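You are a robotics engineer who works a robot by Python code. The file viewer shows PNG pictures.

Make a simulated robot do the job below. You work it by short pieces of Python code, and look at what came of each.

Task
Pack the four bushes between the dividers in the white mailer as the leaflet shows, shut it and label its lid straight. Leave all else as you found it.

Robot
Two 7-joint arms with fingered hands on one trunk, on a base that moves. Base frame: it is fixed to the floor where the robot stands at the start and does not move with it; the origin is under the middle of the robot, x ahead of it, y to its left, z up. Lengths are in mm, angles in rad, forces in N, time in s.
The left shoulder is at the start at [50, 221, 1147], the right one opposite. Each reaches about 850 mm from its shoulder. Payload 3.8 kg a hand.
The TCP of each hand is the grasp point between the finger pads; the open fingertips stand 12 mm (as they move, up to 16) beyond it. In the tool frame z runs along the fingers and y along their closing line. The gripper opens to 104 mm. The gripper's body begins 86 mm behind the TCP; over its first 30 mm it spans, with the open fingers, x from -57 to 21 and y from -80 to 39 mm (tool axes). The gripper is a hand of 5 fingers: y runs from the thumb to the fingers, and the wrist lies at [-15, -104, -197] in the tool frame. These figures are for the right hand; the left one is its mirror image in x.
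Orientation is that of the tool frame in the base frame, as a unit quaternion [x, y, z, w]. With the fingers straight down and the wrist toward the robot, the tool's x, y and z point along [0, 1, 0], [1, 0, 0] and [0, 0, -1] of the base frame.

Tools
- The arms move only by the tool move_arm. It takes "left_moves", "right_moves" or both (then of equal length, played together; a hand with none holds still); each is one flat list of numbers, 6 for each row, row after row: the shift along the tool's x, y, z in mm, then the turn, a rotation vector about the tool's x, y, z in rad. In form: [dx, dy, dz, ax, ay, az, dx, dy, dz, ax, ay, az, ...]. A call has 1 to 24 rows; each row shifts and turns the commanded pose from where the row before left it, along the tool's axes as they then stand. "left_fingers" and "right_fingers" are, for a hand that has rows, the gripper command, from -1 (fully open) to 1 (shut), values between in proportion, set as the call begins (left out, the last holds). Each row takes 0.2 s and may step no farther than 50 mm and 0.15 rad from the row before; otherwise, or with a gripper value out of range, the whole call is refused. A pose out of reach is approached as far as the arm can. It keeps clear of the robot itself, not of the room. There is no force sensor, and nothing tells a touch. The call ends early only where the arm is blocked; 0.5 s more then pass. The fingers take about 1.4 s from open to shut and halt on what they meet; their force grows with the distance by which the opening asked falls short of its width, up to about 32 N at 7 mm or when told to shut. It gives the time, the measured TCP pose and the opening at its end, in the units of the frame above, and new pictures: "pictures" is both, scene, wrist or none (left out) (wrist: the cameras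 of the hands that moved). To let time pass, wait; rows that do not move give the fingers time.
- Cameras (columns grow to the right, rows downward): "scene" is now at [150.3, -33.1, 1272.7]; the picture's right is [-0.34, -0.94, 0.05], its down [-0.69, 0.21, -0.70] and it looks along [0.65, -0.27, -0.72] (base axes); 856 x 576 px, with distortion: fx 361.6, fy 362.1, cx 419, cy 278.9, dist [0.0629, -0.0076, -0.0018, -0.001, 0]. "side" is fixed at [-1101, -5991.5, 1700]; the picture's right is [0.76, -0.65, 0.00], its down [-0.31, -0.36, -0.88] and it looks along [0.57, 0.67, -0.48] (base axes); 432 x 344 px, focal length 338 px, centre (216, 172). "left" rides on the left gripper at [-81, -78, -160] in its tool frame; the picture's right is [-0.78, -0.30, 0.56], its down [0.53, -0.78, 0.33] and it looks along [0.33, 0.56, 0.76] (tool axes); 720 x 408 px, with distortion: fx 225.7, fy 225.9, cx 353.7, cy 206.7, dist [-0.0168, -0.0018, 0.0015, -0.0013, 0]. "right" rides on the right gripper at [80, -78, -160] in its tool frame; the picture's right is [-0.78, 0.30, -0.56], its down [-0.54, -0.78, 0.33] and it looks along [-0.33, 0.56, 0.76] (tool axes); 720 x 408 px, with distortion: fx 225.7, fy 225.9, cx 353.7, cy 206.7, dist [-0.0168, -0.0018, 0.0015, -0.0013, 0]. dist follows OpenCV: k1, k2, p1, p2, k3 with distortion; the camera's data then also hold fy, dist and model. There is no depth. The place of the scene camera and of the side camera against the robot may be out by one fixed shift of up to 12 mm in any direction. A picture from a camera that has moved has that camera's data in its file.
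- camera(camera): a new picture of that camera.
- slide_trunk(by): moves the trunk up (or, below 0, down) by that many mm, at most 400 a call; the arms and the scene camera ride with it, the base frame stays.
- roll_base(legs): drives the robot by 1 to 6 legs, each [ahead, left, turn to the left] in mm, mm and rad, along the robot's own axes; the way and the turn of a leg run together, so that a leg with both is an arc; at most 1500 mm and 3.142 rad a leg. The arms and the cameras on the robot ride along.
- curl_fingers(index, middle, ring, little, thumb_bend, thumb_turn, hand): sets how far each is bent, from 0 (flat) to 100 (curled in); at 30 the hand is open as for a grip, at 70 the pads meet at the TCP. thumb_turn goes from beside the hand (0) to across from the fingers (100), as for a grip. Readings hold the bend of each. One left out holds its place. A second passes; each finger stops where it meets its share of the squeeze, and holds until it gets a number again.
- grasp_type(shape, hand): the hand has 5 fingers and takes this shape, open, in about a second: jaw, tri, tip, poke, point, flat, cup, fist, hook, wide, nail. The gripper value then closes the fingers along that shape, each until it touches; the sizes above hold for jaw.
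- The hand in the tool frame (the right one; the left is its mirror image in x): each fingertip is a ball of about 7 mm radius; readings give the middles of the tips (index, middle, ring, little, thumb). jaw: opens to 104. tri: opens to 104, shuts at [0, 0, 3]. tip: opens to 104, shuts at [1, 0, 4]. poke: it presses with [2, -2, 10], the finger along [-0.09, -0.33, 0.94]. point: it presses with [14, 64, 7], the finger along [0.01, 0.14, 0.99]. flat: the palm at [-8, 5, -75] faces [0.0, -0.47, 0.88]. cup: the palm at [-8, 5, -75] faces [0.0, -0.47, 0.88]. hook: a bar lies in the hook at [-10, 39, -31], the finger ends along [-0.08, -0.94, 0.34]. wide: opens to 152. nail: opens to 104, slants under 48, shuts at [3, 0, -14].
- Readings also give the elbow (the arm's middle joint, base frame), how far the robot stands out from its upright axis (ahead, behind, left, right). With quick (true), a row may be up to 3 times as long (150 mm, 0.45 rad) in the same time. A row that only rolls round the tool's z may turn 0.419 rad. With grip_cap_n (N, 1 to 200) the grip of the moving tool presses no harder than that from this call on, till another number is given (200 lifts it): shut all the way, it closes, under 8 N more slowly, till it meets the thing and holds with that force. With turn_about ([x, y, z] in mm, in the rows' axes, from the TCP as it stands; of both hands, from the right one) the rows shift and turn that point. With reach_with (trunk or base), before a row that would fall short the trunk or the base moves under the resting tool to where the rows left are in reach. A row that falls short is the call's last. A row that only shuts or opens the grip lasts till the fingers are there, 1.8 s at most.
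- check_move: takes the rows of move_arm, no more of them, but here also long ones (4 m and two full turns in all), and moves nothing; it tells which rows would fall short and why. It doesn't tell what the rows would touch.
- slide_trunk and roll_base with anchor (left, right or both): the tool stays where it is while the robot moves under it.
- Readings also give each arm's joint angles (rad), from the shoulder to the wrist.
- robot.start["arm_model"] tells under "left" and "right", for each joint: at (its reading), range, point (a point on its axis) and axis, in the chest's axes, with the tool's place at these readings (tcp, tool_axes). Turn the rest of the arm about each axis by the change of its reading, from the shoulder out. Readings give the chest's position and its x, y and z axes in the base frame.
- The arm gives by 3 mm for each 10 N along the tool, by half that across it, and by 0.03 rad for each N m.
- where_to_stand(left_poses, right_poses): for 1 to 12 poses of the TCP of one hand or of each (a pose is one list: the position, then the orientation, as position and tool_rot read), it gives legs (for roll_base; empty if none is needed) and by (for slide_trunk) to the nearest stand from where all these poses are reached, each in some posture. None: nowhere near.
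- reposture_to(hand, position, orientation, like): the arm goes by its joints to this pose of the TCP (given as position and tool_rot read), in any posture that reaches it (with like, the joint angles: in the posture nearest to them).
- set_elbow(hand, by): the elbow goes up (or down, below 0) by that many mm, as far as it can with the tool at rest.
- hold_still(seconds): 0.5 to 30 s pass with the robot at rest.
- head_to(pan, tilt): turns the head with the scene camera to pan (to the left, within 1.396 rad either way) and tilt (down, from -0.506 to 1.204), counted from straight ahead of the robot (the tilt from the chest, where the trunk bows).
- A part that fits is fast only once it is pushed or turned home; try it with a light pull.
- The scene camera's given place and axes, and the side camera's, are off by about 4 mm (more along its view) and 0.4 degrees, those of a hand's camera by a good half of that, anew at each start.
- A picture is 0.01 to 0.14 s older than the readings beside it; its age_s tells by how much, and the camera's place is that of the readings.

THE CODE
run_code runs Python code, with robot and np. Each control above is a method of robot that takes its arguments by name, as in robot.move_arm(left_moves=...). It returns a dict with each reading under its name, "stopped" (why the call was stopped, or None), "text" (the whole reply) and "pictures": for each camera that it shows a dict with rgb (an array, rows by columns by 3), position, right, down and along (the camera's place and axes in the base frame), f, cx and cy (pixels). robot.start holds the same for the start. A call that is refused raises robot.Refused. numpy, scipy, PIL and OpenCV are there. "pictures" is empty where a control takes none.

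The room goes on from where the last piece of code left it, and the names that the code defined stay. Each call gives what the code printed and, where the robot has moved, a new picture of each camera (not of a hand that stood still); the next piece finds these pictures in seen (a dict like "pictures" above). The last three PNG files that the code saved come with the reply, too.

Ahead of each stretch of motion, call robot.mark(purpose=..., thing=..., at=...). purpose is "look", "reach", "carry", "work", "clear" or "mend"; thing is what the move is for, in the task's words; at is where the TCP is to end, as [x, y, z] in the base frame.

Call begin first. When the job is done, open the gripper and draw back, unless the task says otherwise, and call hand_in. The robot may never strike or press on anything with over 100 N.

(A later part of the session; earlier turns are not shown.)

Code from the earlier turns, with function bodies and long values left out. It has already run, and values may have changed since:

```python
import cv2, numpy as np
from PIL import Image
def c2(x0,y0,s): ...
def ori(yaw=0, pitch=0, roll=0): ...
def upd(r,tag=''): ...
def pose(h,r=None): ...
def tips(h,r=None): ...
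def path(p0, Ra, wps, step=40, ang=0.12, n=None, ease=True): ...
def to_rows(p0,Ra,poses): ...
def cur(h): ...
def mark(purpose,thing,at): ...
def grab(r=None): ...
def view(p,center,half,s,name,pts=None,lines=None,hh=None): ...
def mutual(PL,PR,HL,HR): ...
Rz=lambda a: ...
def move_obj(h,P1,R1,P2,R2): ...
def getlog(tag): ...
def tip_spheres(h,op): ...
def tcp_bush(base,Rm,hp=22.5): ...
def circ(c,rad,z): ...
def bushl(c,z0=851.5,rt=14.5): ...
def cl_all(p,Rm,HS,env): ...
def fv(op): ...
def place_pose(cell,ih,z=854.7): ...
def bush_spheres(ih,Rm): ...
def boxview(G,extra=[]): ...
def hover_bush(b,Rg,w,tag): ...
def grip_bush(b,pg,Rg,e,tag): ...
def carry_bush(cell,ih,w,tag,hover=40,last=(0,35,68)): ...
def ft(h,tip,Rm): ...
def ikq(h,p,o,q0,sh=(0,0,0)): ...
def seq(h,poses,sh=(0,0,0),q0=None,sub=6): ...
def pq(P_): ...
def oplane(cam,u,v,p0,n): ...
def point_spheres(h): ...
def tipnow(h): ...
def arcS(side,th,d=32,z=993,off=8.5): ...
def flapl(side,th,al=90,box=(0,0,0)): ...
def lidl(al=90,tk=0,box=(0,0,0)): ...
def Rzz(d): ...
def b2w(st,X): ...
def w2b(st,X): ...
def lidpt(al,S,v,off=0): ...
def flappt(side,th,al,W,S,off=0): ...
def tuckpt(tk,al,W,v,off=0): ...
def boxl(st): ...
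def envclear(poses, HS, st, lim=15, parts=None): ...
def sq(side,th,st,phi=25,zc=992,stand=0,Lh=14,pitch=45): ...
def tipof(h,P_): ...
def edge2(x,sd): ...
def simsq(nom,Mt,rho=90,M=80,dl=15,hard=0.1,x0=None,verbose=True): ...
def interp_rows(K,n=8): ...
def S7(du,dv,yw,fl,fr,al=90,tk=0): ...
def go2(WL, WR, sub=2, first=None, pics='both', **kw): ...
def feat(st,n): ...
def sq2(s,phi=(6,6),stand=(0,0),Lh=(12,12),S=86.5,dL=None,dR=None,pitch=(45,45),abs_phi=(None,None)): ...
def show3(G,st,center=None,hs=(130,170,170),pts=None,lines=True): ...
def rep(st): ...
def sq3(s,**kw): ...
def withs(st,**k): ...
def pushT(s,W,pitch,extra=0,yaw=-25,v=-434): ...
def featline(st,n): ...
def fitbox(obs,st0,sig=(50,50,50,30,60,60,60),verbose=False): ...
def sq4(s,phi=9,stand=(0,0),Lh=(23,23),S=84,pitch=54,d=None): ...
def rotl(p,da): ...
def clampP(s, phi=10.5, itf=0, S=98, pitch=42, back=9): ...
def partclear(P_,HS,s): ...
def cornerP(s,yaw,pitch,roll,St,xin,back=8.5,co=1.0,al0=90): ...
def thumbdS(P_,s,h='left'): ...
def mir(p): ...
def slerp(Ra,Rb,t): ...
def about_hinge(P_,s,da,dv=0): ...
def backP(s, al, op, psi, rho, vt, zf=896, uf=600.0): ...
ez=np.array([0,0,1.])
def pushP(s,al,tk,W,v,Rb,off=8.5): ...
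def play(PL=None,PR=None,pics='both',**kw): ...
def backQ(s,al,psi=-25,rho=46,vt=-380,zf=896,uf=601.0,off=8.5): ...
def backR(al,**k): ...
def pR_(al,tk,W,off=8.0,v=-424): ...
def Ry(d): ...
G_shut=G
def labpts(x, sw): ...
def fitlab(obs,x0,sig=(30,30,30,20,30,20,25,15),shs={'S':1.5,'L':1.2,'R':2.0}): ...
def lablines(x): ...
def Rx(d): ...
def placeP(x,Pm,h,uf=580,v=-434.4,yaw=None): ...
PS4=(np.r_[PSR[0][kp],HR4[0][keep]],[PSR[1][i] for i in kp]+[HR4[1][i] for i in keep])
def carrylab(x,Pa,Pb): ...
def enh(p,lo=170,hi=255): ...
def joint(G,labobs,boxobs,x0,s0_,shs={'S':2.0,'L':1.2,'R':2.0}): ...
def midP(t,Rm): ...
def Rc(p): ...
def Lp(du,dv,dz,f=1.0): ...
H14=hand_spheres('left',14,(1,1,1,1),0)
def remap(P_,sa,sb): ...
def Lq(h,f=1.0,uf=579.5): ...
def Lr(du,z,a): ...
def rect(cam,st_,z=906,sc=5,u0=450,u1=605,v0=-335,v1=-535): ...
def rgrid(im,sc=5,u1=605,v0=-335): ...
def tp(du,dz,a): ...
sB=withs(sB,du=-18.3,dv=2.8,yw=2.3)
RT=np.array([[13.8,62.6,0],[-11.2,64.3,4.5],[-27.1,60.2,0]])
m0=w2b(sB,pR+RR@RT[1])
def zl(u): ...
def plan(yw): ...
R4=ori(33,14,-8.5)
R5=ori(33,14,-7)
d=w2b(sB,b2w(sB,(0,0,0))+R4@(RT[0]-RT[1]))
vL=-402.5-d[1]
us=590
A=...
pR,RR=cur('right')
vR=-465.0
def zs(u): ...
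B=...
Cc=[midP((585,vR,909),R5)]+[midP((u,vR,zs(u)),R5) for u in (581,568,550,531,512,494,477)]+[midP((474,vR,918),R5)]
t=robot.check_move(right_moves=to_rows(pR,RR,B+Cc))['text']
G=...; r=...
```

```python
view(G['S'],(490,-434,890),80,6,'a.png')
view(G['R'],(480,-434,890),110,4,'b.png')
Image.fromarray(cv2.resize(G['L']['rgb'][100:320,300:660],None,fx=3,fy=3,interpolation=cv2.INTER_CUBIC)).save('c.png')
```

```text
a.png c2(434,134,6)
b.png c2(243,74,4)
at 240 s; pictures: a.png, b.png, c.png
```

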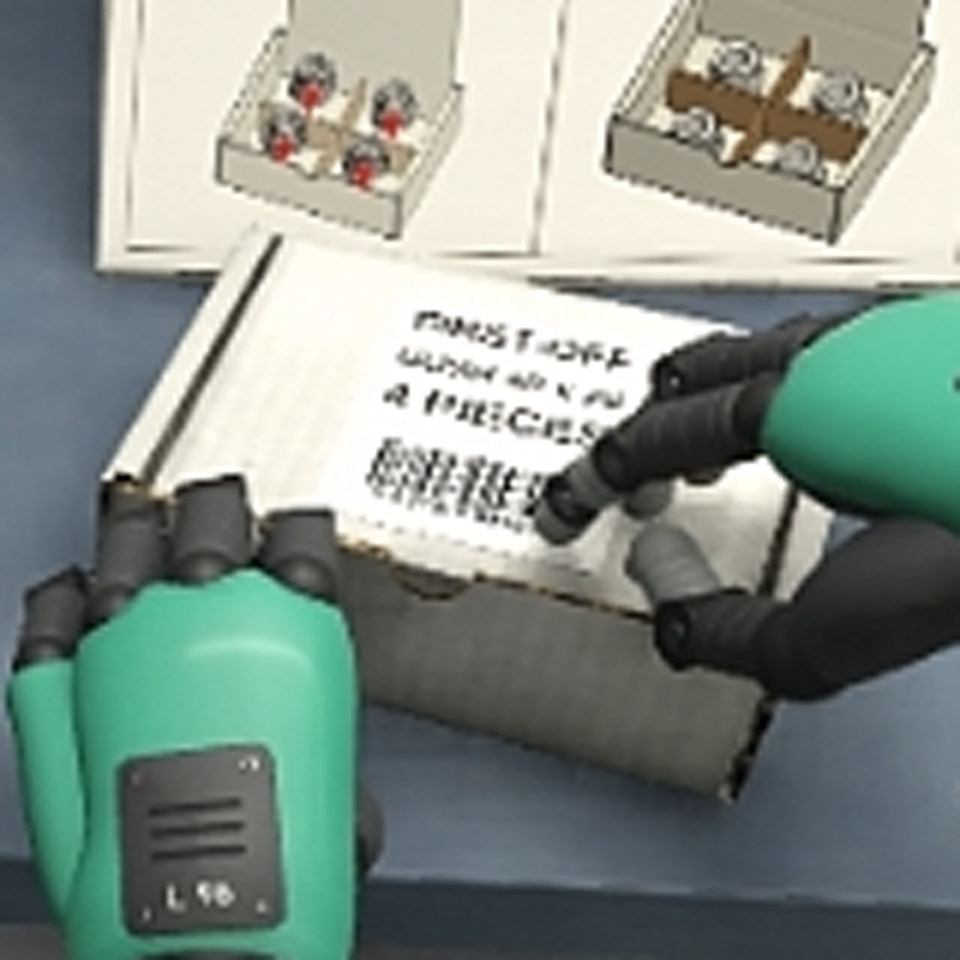

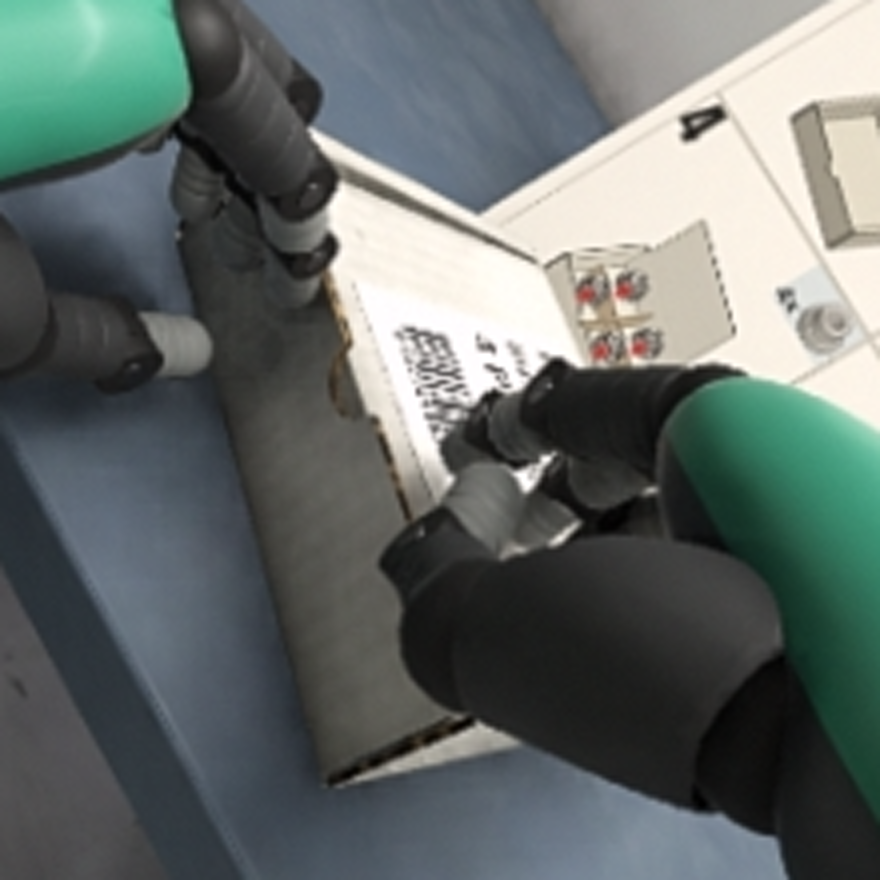

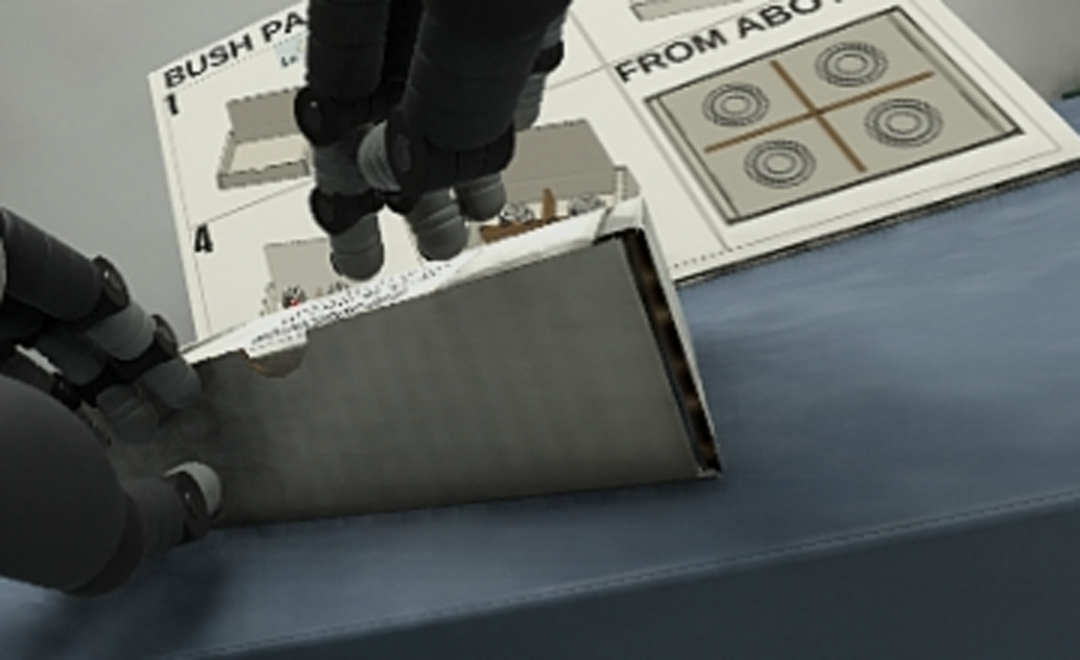

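```python
aS=c2(434,134,6);bR=c2(243,74,4);cL=c2(300,100,3)
obs={'S':(G['S'],{'FLt':aS(104,480),'BLt':aS(252,228),'FRb':aS(730,802),'notchL':aS(388,558),'notchR':aS(478,580)}),
'R':(G['R'],{'FRb':bR(327,785),'FLb':bR(178,232),'BLt':bR(540,258)}),
'L':(G['L'],{'FRt':cL(638,228),'FRb':cL(720,476),'notchL':cL(243,348),'notchR':cL(308,330)})}
sN=fitbox(obs,withs(sB,yw=-20,du=-35),verbose=True)
Image.fromarray(rgrid(rect(enh(G['S'],100),sN))).save('a.png')
print(w2b(sN,tips('right')).round(),w2b(sN,tips('left')).round(),b2w(sN,(464,-523,851)).round())
```

```text
state du,dv,yaw,lid,flapL,flapR,tuck [-32.4  -2.1 -19.   -0.   90.   90.   90. ] shifts [-0.3 -0.3  3.   0.7  0.8  1. ] rms 0.66
[ 0.7  0.1 -0.3  0.6  0.   0.8  0.4 -0.6 -0.6 -0.5 -0.2 -0.2 -0.2  0.   1.   0.9 -0.6 -3.1  0.8  0.2  0.1  0.  -0.1  0.4  0.2  0.  -0.2 -0.7  0.2
  0.3  0.  -0.   0.  -0.   0.   0.   0. ]
[[ 479. -460.  919.]
 [ 500. -478.  917.]
 [ 509. -488.  923.]
 [ 516. -503.  943.]
 [ 452. -486.  937.]] [[ 457. -403.  902.]
 [ 450. -389.  895.]
 [ 442. -375.  893.]
 [ 427. -362.  896.]
 [ 440. -410.  873.]] [ 406. -499.  851.]
at 240 s; pictures: a.png
```

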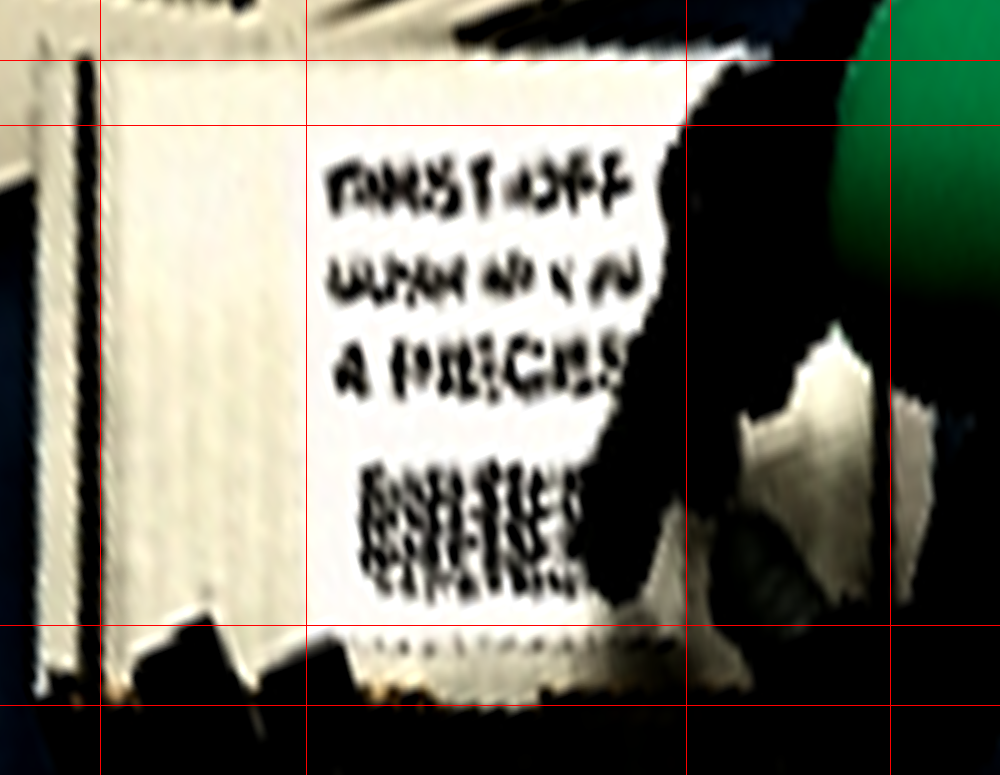

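```python
pL,RL=cur('left');pR,RR=cur('right')
R6=ori(40,16,-3)
def ringP(w,Rm): return (np.array(w,float)-Rm@RT[2],Rm)
K=[b2w(sN,t) for t in [(500,-490,932),(470,-498,933),(447,-505,922),(444,-508,902),(448,-508,889)]]
sE=withs(sN,du=2,dv=0,yw=-3)
for t in (0.03,0.18,0.38,0.58,0.78,0.93,1.0): K.append(b2w(sN+(sE-sN)*t,(457.5,-508,888)))
K+=[K[-1]+[-10,-2,4],K[-1]+[-35,-15,28],K[-1]+[-62,-35,58],K[-1]+[-76,-48,74]]
PRs=[ringP(k,slerp(RR,R6,min(1,(i+1)/4))) for i,k in enumerate(K)]
for i in range(6): print(i,{k:v[:2] for k,v in envclear([PRs[i]],PS4,sN,lim=12).items()})
print({k:v[:2] for k,v in envclear([PRs[11]],PS4,sE,lim=12).items()},K[4].round(),K[11].round())
restL=(np.array([345,-290,950.]),Rzz(5)@RL)
PLs=path(pL,RL,[(pL+[-22,8,10],RL),restL],n=7);PLs+=[PLs[-1]]*(len(PRs)-7)
print(envclear(PLs[:7],H14,sN,lim=12),mutual(PLs,PRs,H14,PS4))
t=robot.check_move(left_moves=to_rows(pL,RL,PLs),right_moves=to_rows(pR,RR,PRs))['text'];print(t[:t.find('left fingertips')][:300])
```

```text
0 {}
1 {}
2 {}
3 {'box': (10.9, 'f3')}
4 {'lid': (4.7, 'f3'), 'flapR': (10.4, 'f3'), 'tuck': (8.4, 'f3'), 'box': (1.6, 'f3')}
5 {'lid': (-1.3, 'f3'), 'flapR': (1.5, 'f3'), 'tuck': (0.3, 'f2'), 'box': (-8.3, 'f3')}
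{'lid': (1.5, 'f3'), 'flapR': (6.0, 'f3'), 'tuck': (1.7, 'f2'), 'box': (-4.6, 'f3')} [ 396. -480.  889.] [ 456. -504.  888.]
{} (43.1, 'cam', 'cam', 3)
every row is in reach
at 240 s; pictures: scene, side
```

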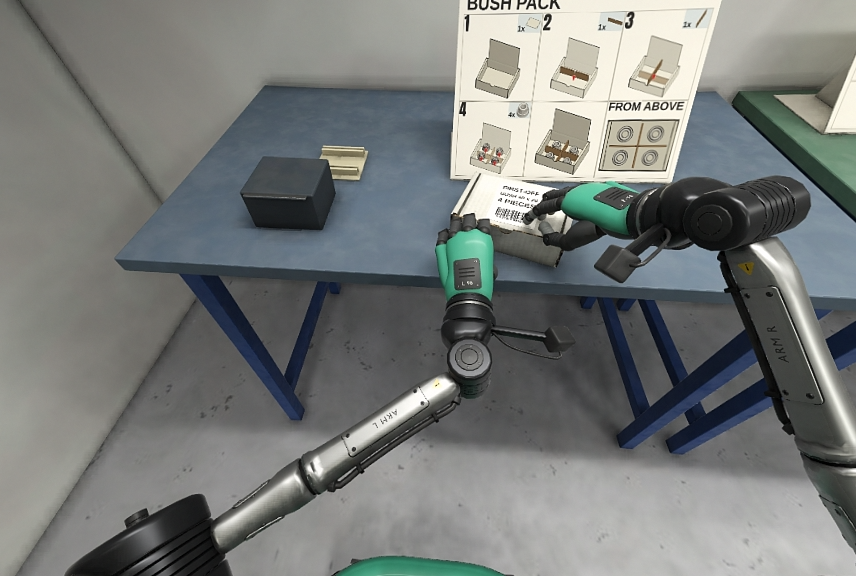

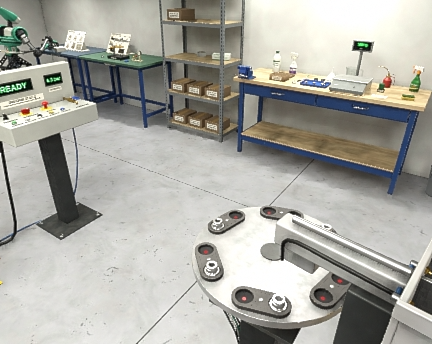

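```python
R6=ori(37,14,-9)
K=[b2w(sN,t) for t in [(498,-490,934),(470,-498,936),(447,-505,927),(444,-508,909),(448,-508,897)]]
for t in (0.03,0.18,0.38,0.58,0.78,0.93,1.0): K.append(b2w(sN+(sE-sN)*t,(457.5,-508,896)))
K+=[K[-1]+[-10,-2,3],K[-1]+[-35,-15,24],K[-1]+[-62,-35,52],K[-1]+[-76,-48,68]]
PRs=[ringP(k,slerp(RR,R6,min(1,(i+1)/4))) for i,k in enumerate(K)]
cs=[envclear([PRs[i]],PS4,sN,lim=12).get('box') for i in range(5)];print(cs)
for i,st_ in ((5,sN+(sE-sN)*0.03),(11,sE)): print({n:envclear([PRs[i]],(PS4[0][[j for j,m in enumerate(PS4[1]) if m==n]],[n]*PS4[1].count(n)),st_,lim=12).get('box') for n in ('f1','f2','f3','th')})
t=robot.check_move(left_moves=to_rows(pL,RL,PLs),right_moves=to_rows(pR,RR,PRs))['text'];print(t[:30])
if t.startswith('every') and all(c is None or c[0]>4 for c in cs):
    mark('mend','white mailer: push it straight, back to its place',PRs[11][0])
    r=play(PLs[:12],PRs[:12],pics=None)
    if not r['stopped']:
        mark('clear','white mailer',PRs[-1][0])
        r=play(PLs[12:],PRs[12:],left_fingers=-1.0)
    G=grab(r)
    view(G['S'],(520,-434,890),80,6,'a.png')
    view(G['R'],(520,-434,890),110,4,'b.png')
    view(G['L'],(500,-434,890),110,4,'c.png')
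```

```text
[None, None, None, None, (6.8, 'f3', 0)]
{'f1': None, 'f2': (0.1, 'f2', 0), 'f3': (1.1, 'f3', 0), 'th': None}
{'f1': (10.2, 'f1', 0), 'f2': (0.1, 'f2', 0), 'f3': (1.9, 'f3', 0), 'th': None}
every row is in reach
left fin
left t 244.1 [ 342.9 -288.2  949.6] gap 12.9 bend [65.0, 64.0, 65.0, 65.0, 65.0, 100.0] elbow [-54. -17. 870.] q [ 0.2  0.4 -0.9  2.2 -1.1 -1.1  1.5]  err [-2.1  1.8 -0.4] 0.004
right t 244.1 [ 392.8 -521.4  878.2] gap 27.4 bend [29.0, 29.0, 27.0, 30.0, 100.0, 62.0] elbow [ -15. -672.  894.] q [ 0.4  0.4 -0.1  2.  -2.4  1.2  2.7]  err [-1.5 -1.6  0.8] 0.005
left t 245.4 [ 343.4 -288.4  949.9] gap 99.0 bend [30.0, 30.0, 30.0, 31.0, 33.0, 97.0] elbow [-53. -22. 871.] q [ 0.2  0.4 -0.9  2.2 -1.1 -1.1  1.5]  err [-1.6  1.6 -0.1] 0.004
right t 245.4 [ 317.7 -569.2  947.9] gap 27.6 bend [29.0, 29.0, 30.0, 34.0, 100.0, 62.0] elbow [ -57. -706.  902.] q [ 0.2  0.5  0.2  2.3 -2.2  1.4  2.8]  err [-0.6 -1.4  2.5] 0.006
a.png c2(432,123,6)
b.png c2(245,43,4)
c.png c2(413,117,4)
at 245 s; pictures: scene, right, left, side, a.png, b.png, c.png
```

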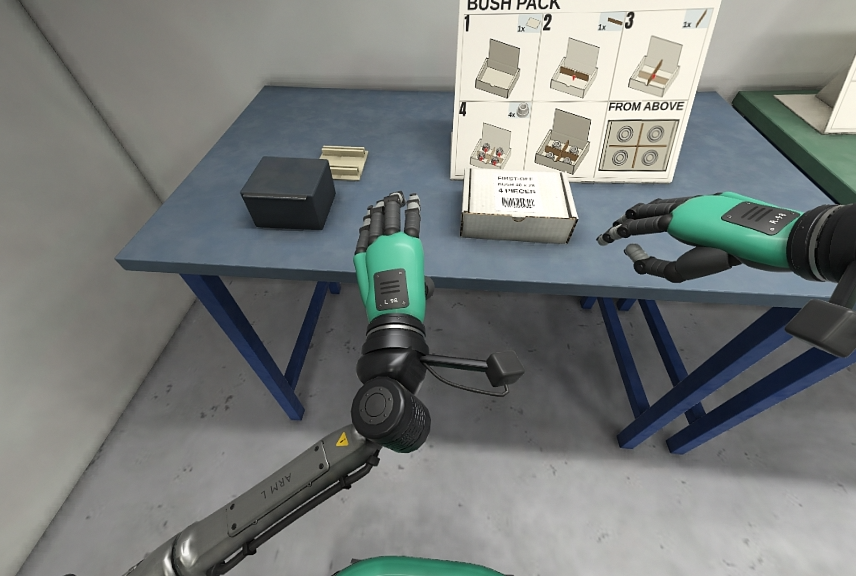

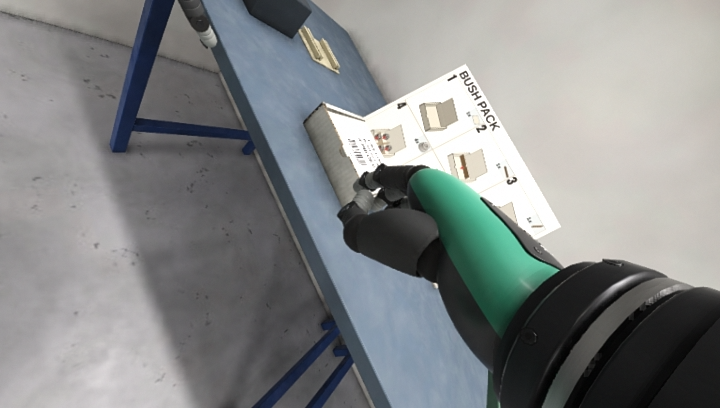

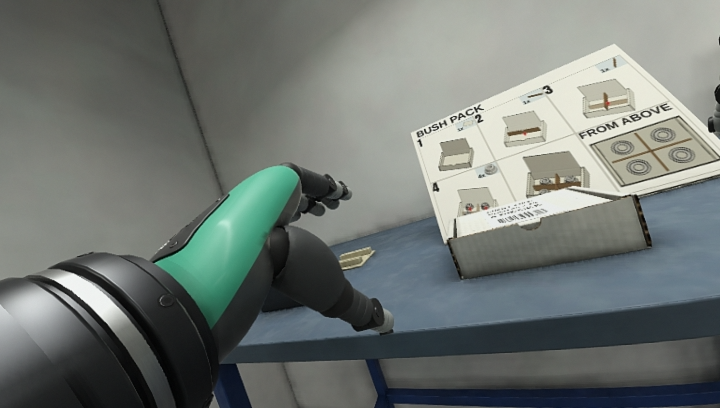

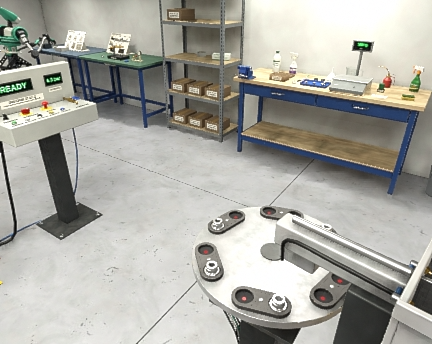

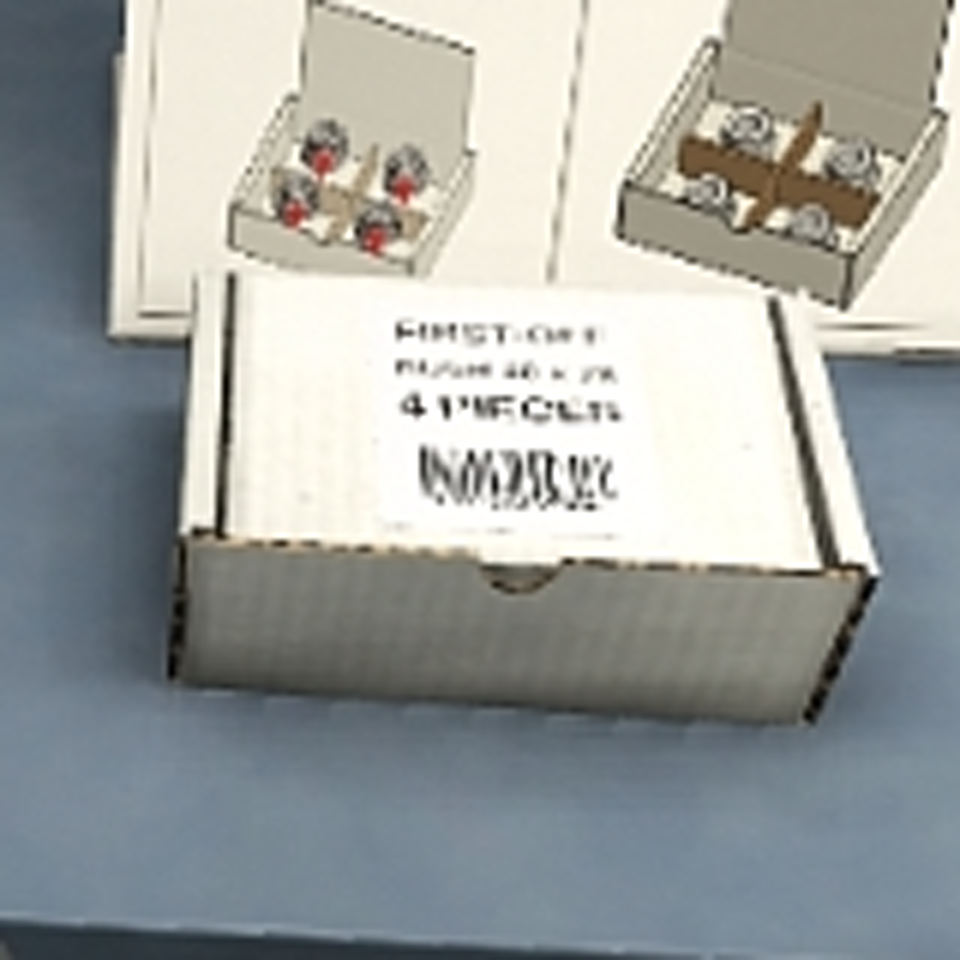

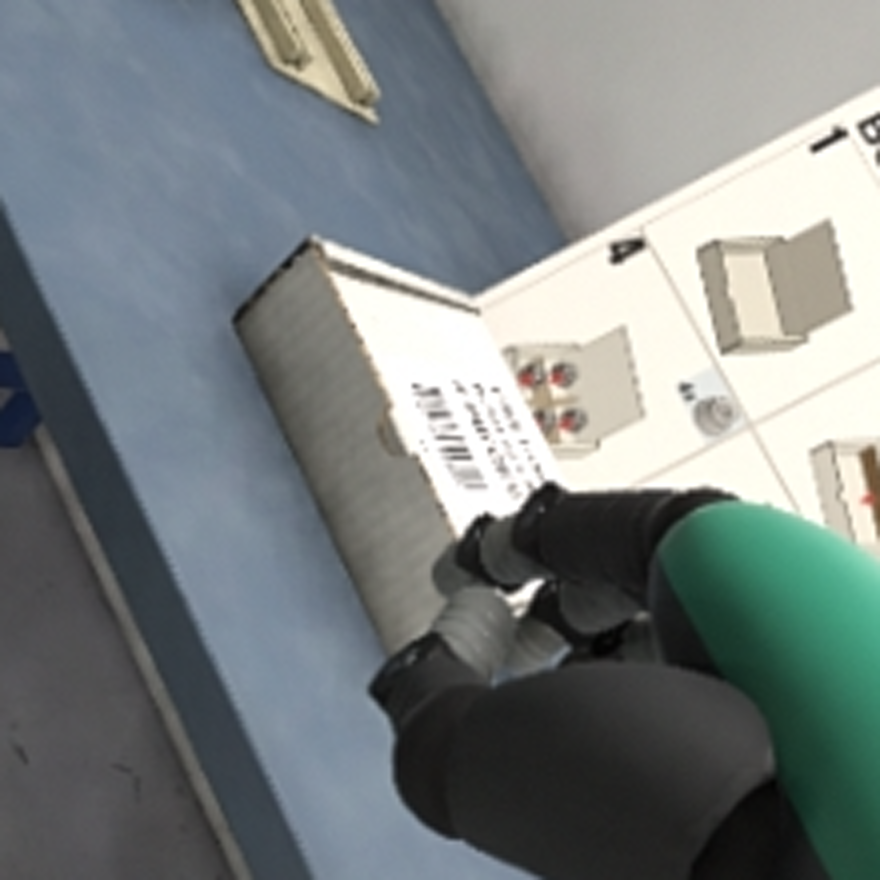

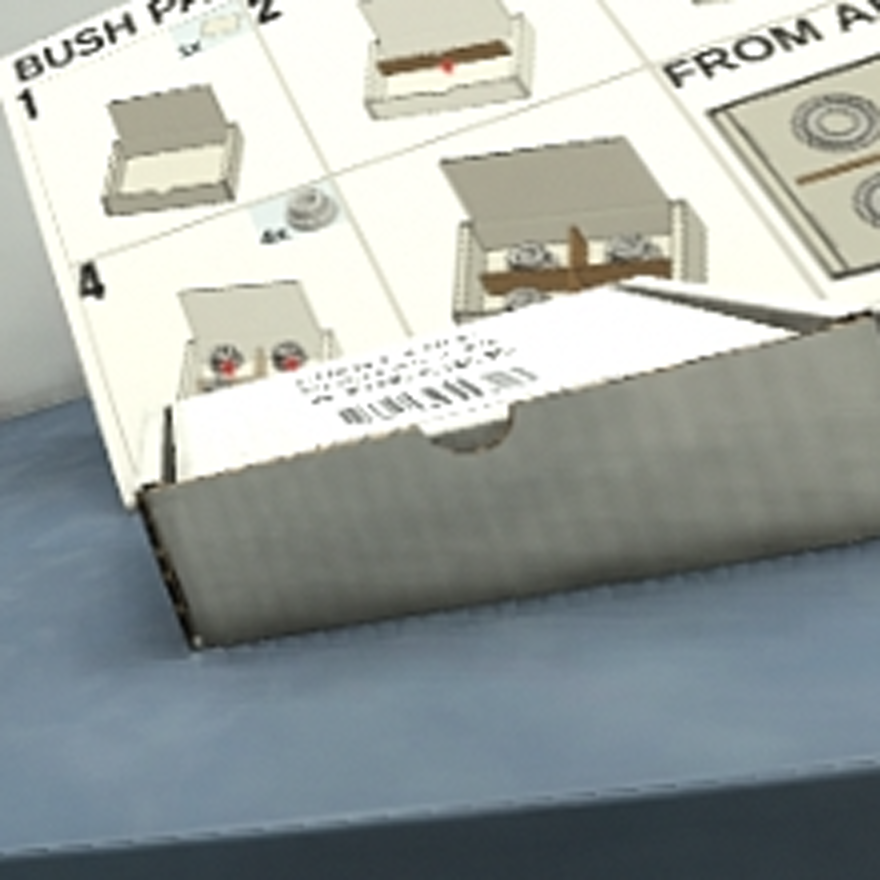

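```python
aS=c2(432,123,6);cL=c2(413,117,4);bR=c2(245,43,4)
obs={'S':(G['S'],{'FLt':aS(183,540),'FRt':aS(877,578),'FLb':aS(171,682),'FRb':aS(810,725),'BLt':aS(197,272),'BRt':aS(808,296),'notchL':aS(478,556),'notchR':aS(565,561)}),
'L':(G['L'],{'FLt':cL(140,490),'FLb':cL(194,652),'notchL':cL(416,426),'notchR':cL(517,402)}),
'R':(G['R'],{'FLt':bR(312,238),'FLb':bR(234,322)})}
sF=fitbox(obs,sE)
ims=[rect(robot_cam,sF,z=904).astype(float) for robot_cam in [grab()['S'] for _ in range(6)]]
im=np.mean(ims,0);im=(np.clip((im-120)/135,0,1)**2.5*255).astype(np.uint8)
Image.fromarray(rgrid(im)).save('a.png')
Image.fromarray(robot.start['pictures']['scene']['rgb']).save('b.png')
Image.fromarray(cv2.resize(G_shut['S']['rgb'][10:245,445:785],None,fx=3,fy=3,interpolation=cv2.INTER_CUBIC)).save('c.png')
```

```text
state du,dv,yaw,lid,flapL,flapR,tuck [ 1.  -5.7 -2.  -0.  90.  90.  90. ] shifts [-0.2 -0.5 -0.8  0.4  1.   1. ] rms 0.34
at 245 s; pictures: a.png, b.png, c.png
```

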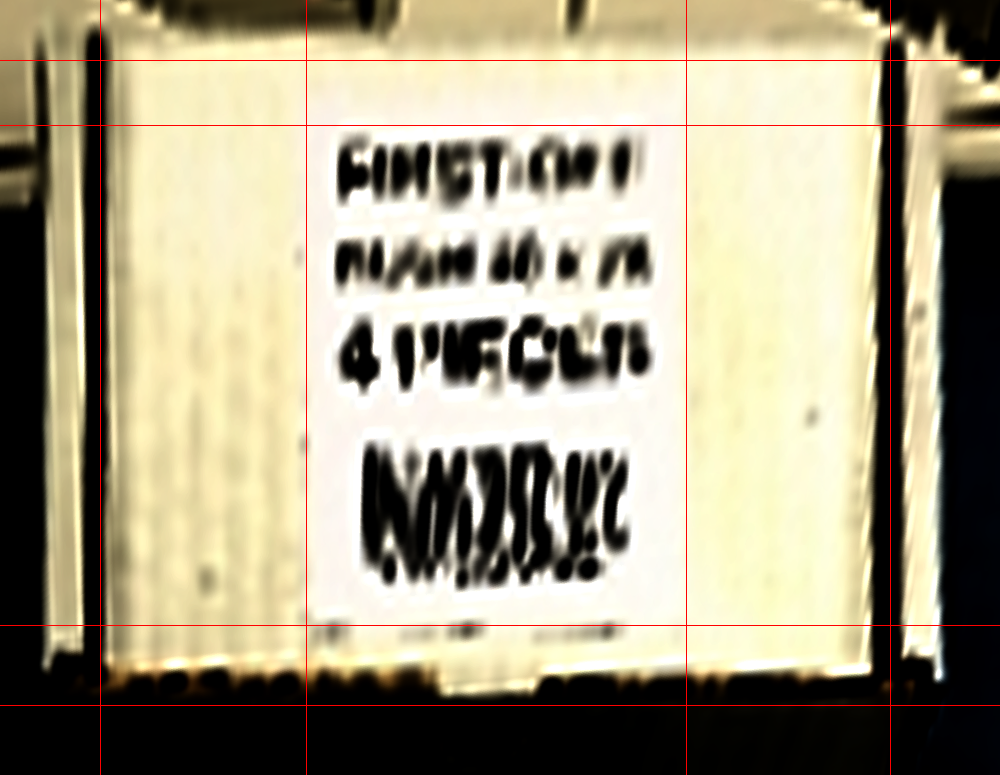

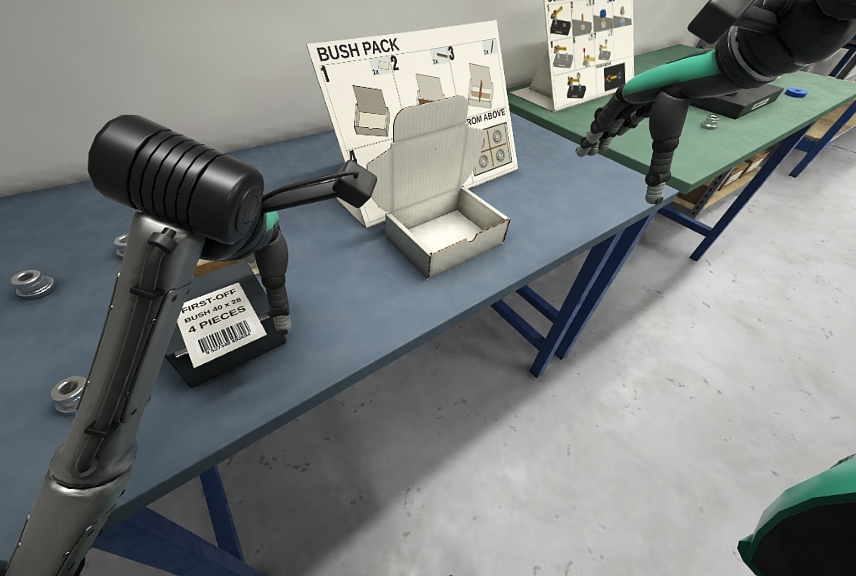

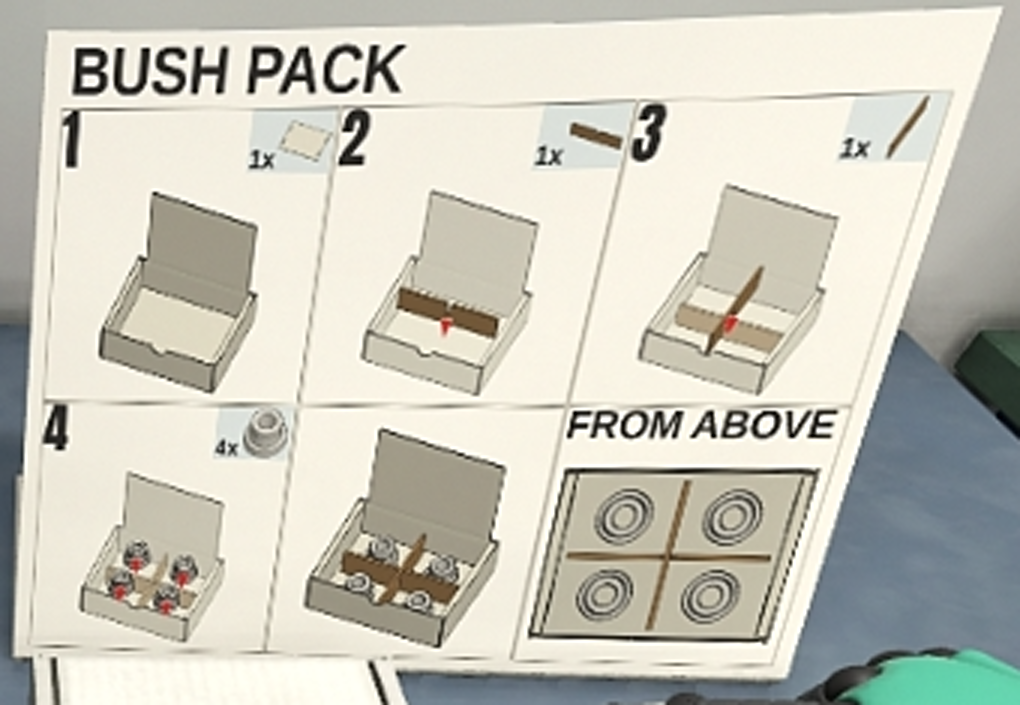

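```python
mark('clear','white mailer',cur('right')[0])
r=upd(robot.grasp_type(shape='jaw',hand='right'));print(r['right_finger_gap'],r['left_finger_gap'],tips('right').round(),tips('left').round())
G=grab();view(G['S'],(520,-434,890),80,6,'a.png')
```

```text
96.7 103.6 [[ 361. -528.  958.]
 [ 370. -542.  960.]
 [ 380. -554.  965.]
 [ 381. -569.  985.]
 [ 274. -602.  931.]] [[ 375. -281.  998.]
 [ 376. -264.  994.]
 [ 372. -248.  992.]
 [ 353. -232.  993.]
 [ 315. -305.  899.]]
a.png c2(432,123,6)
at 247 s; pictures: scene, right, left, side, a.png
```

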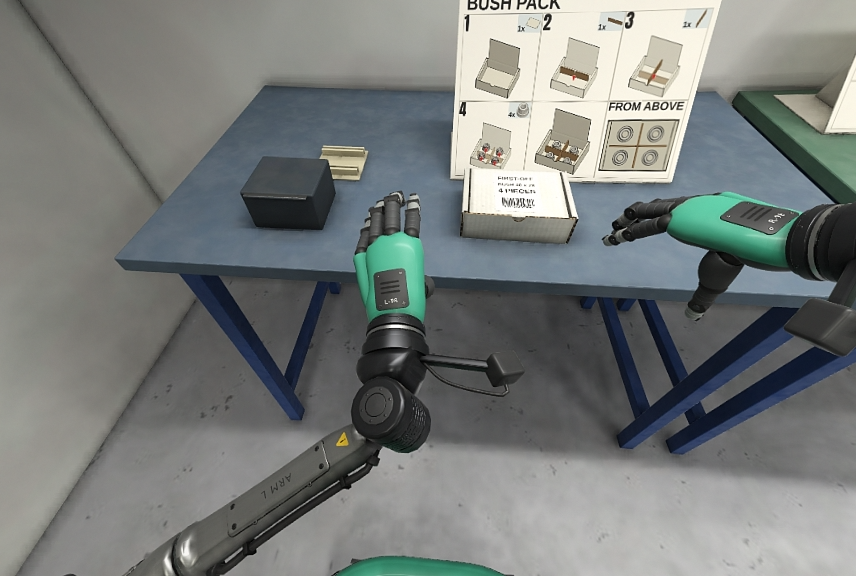

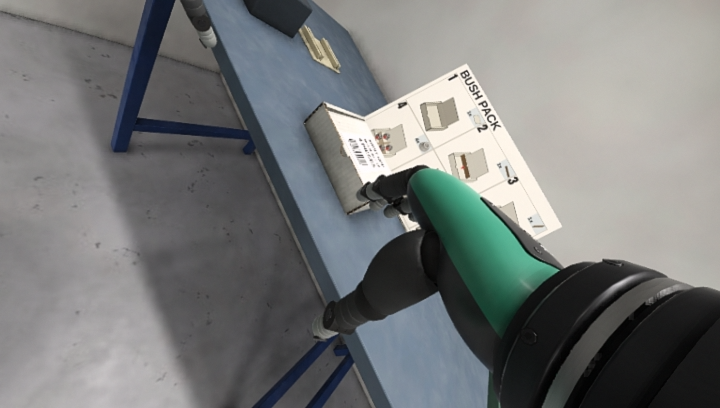

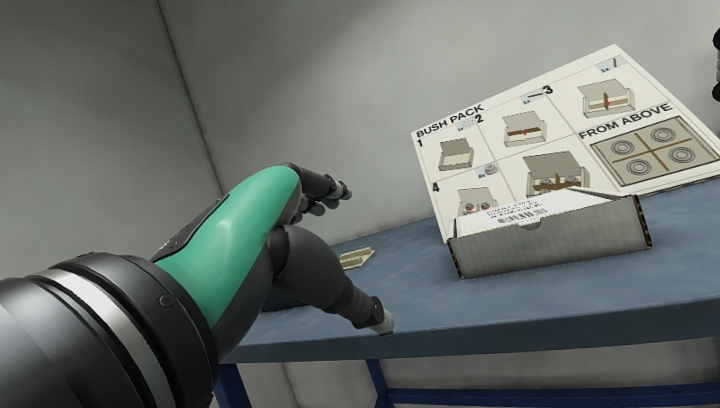

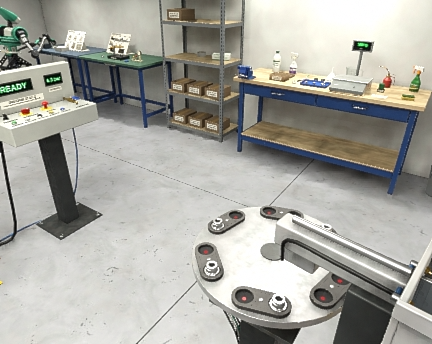

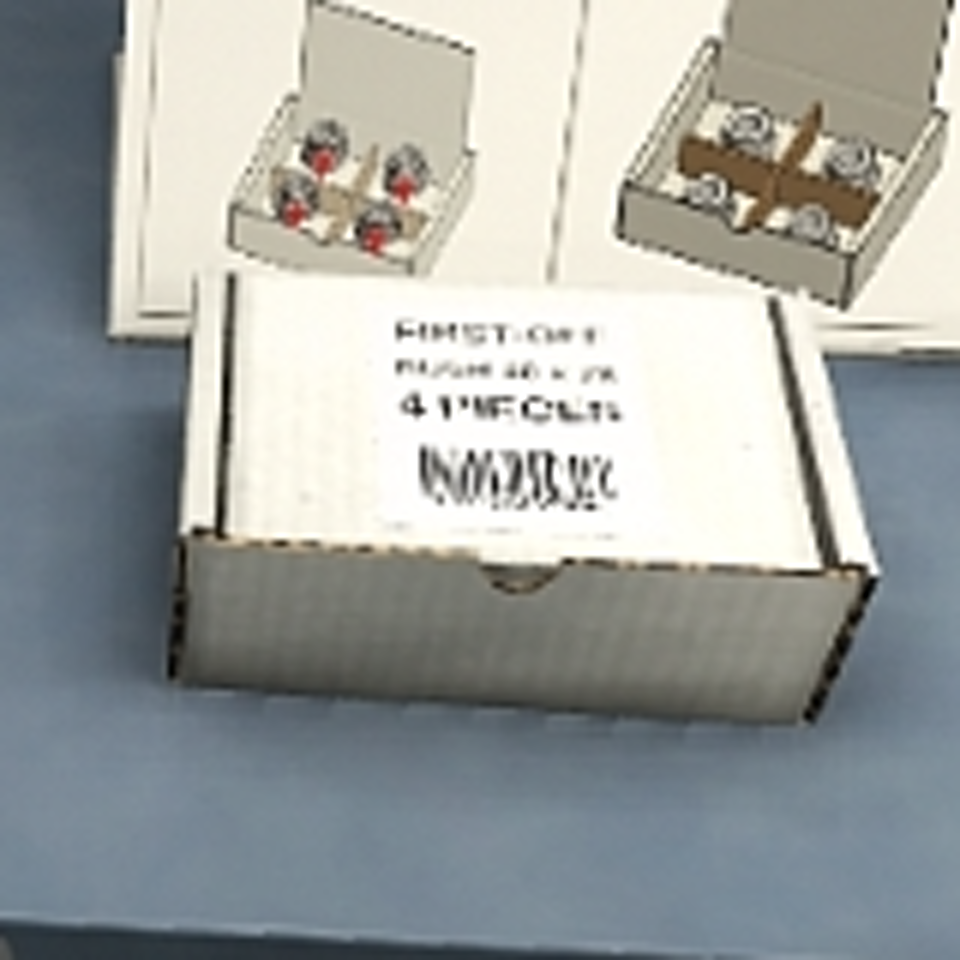

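Request:
hand_in()

```text
Handed in.
```

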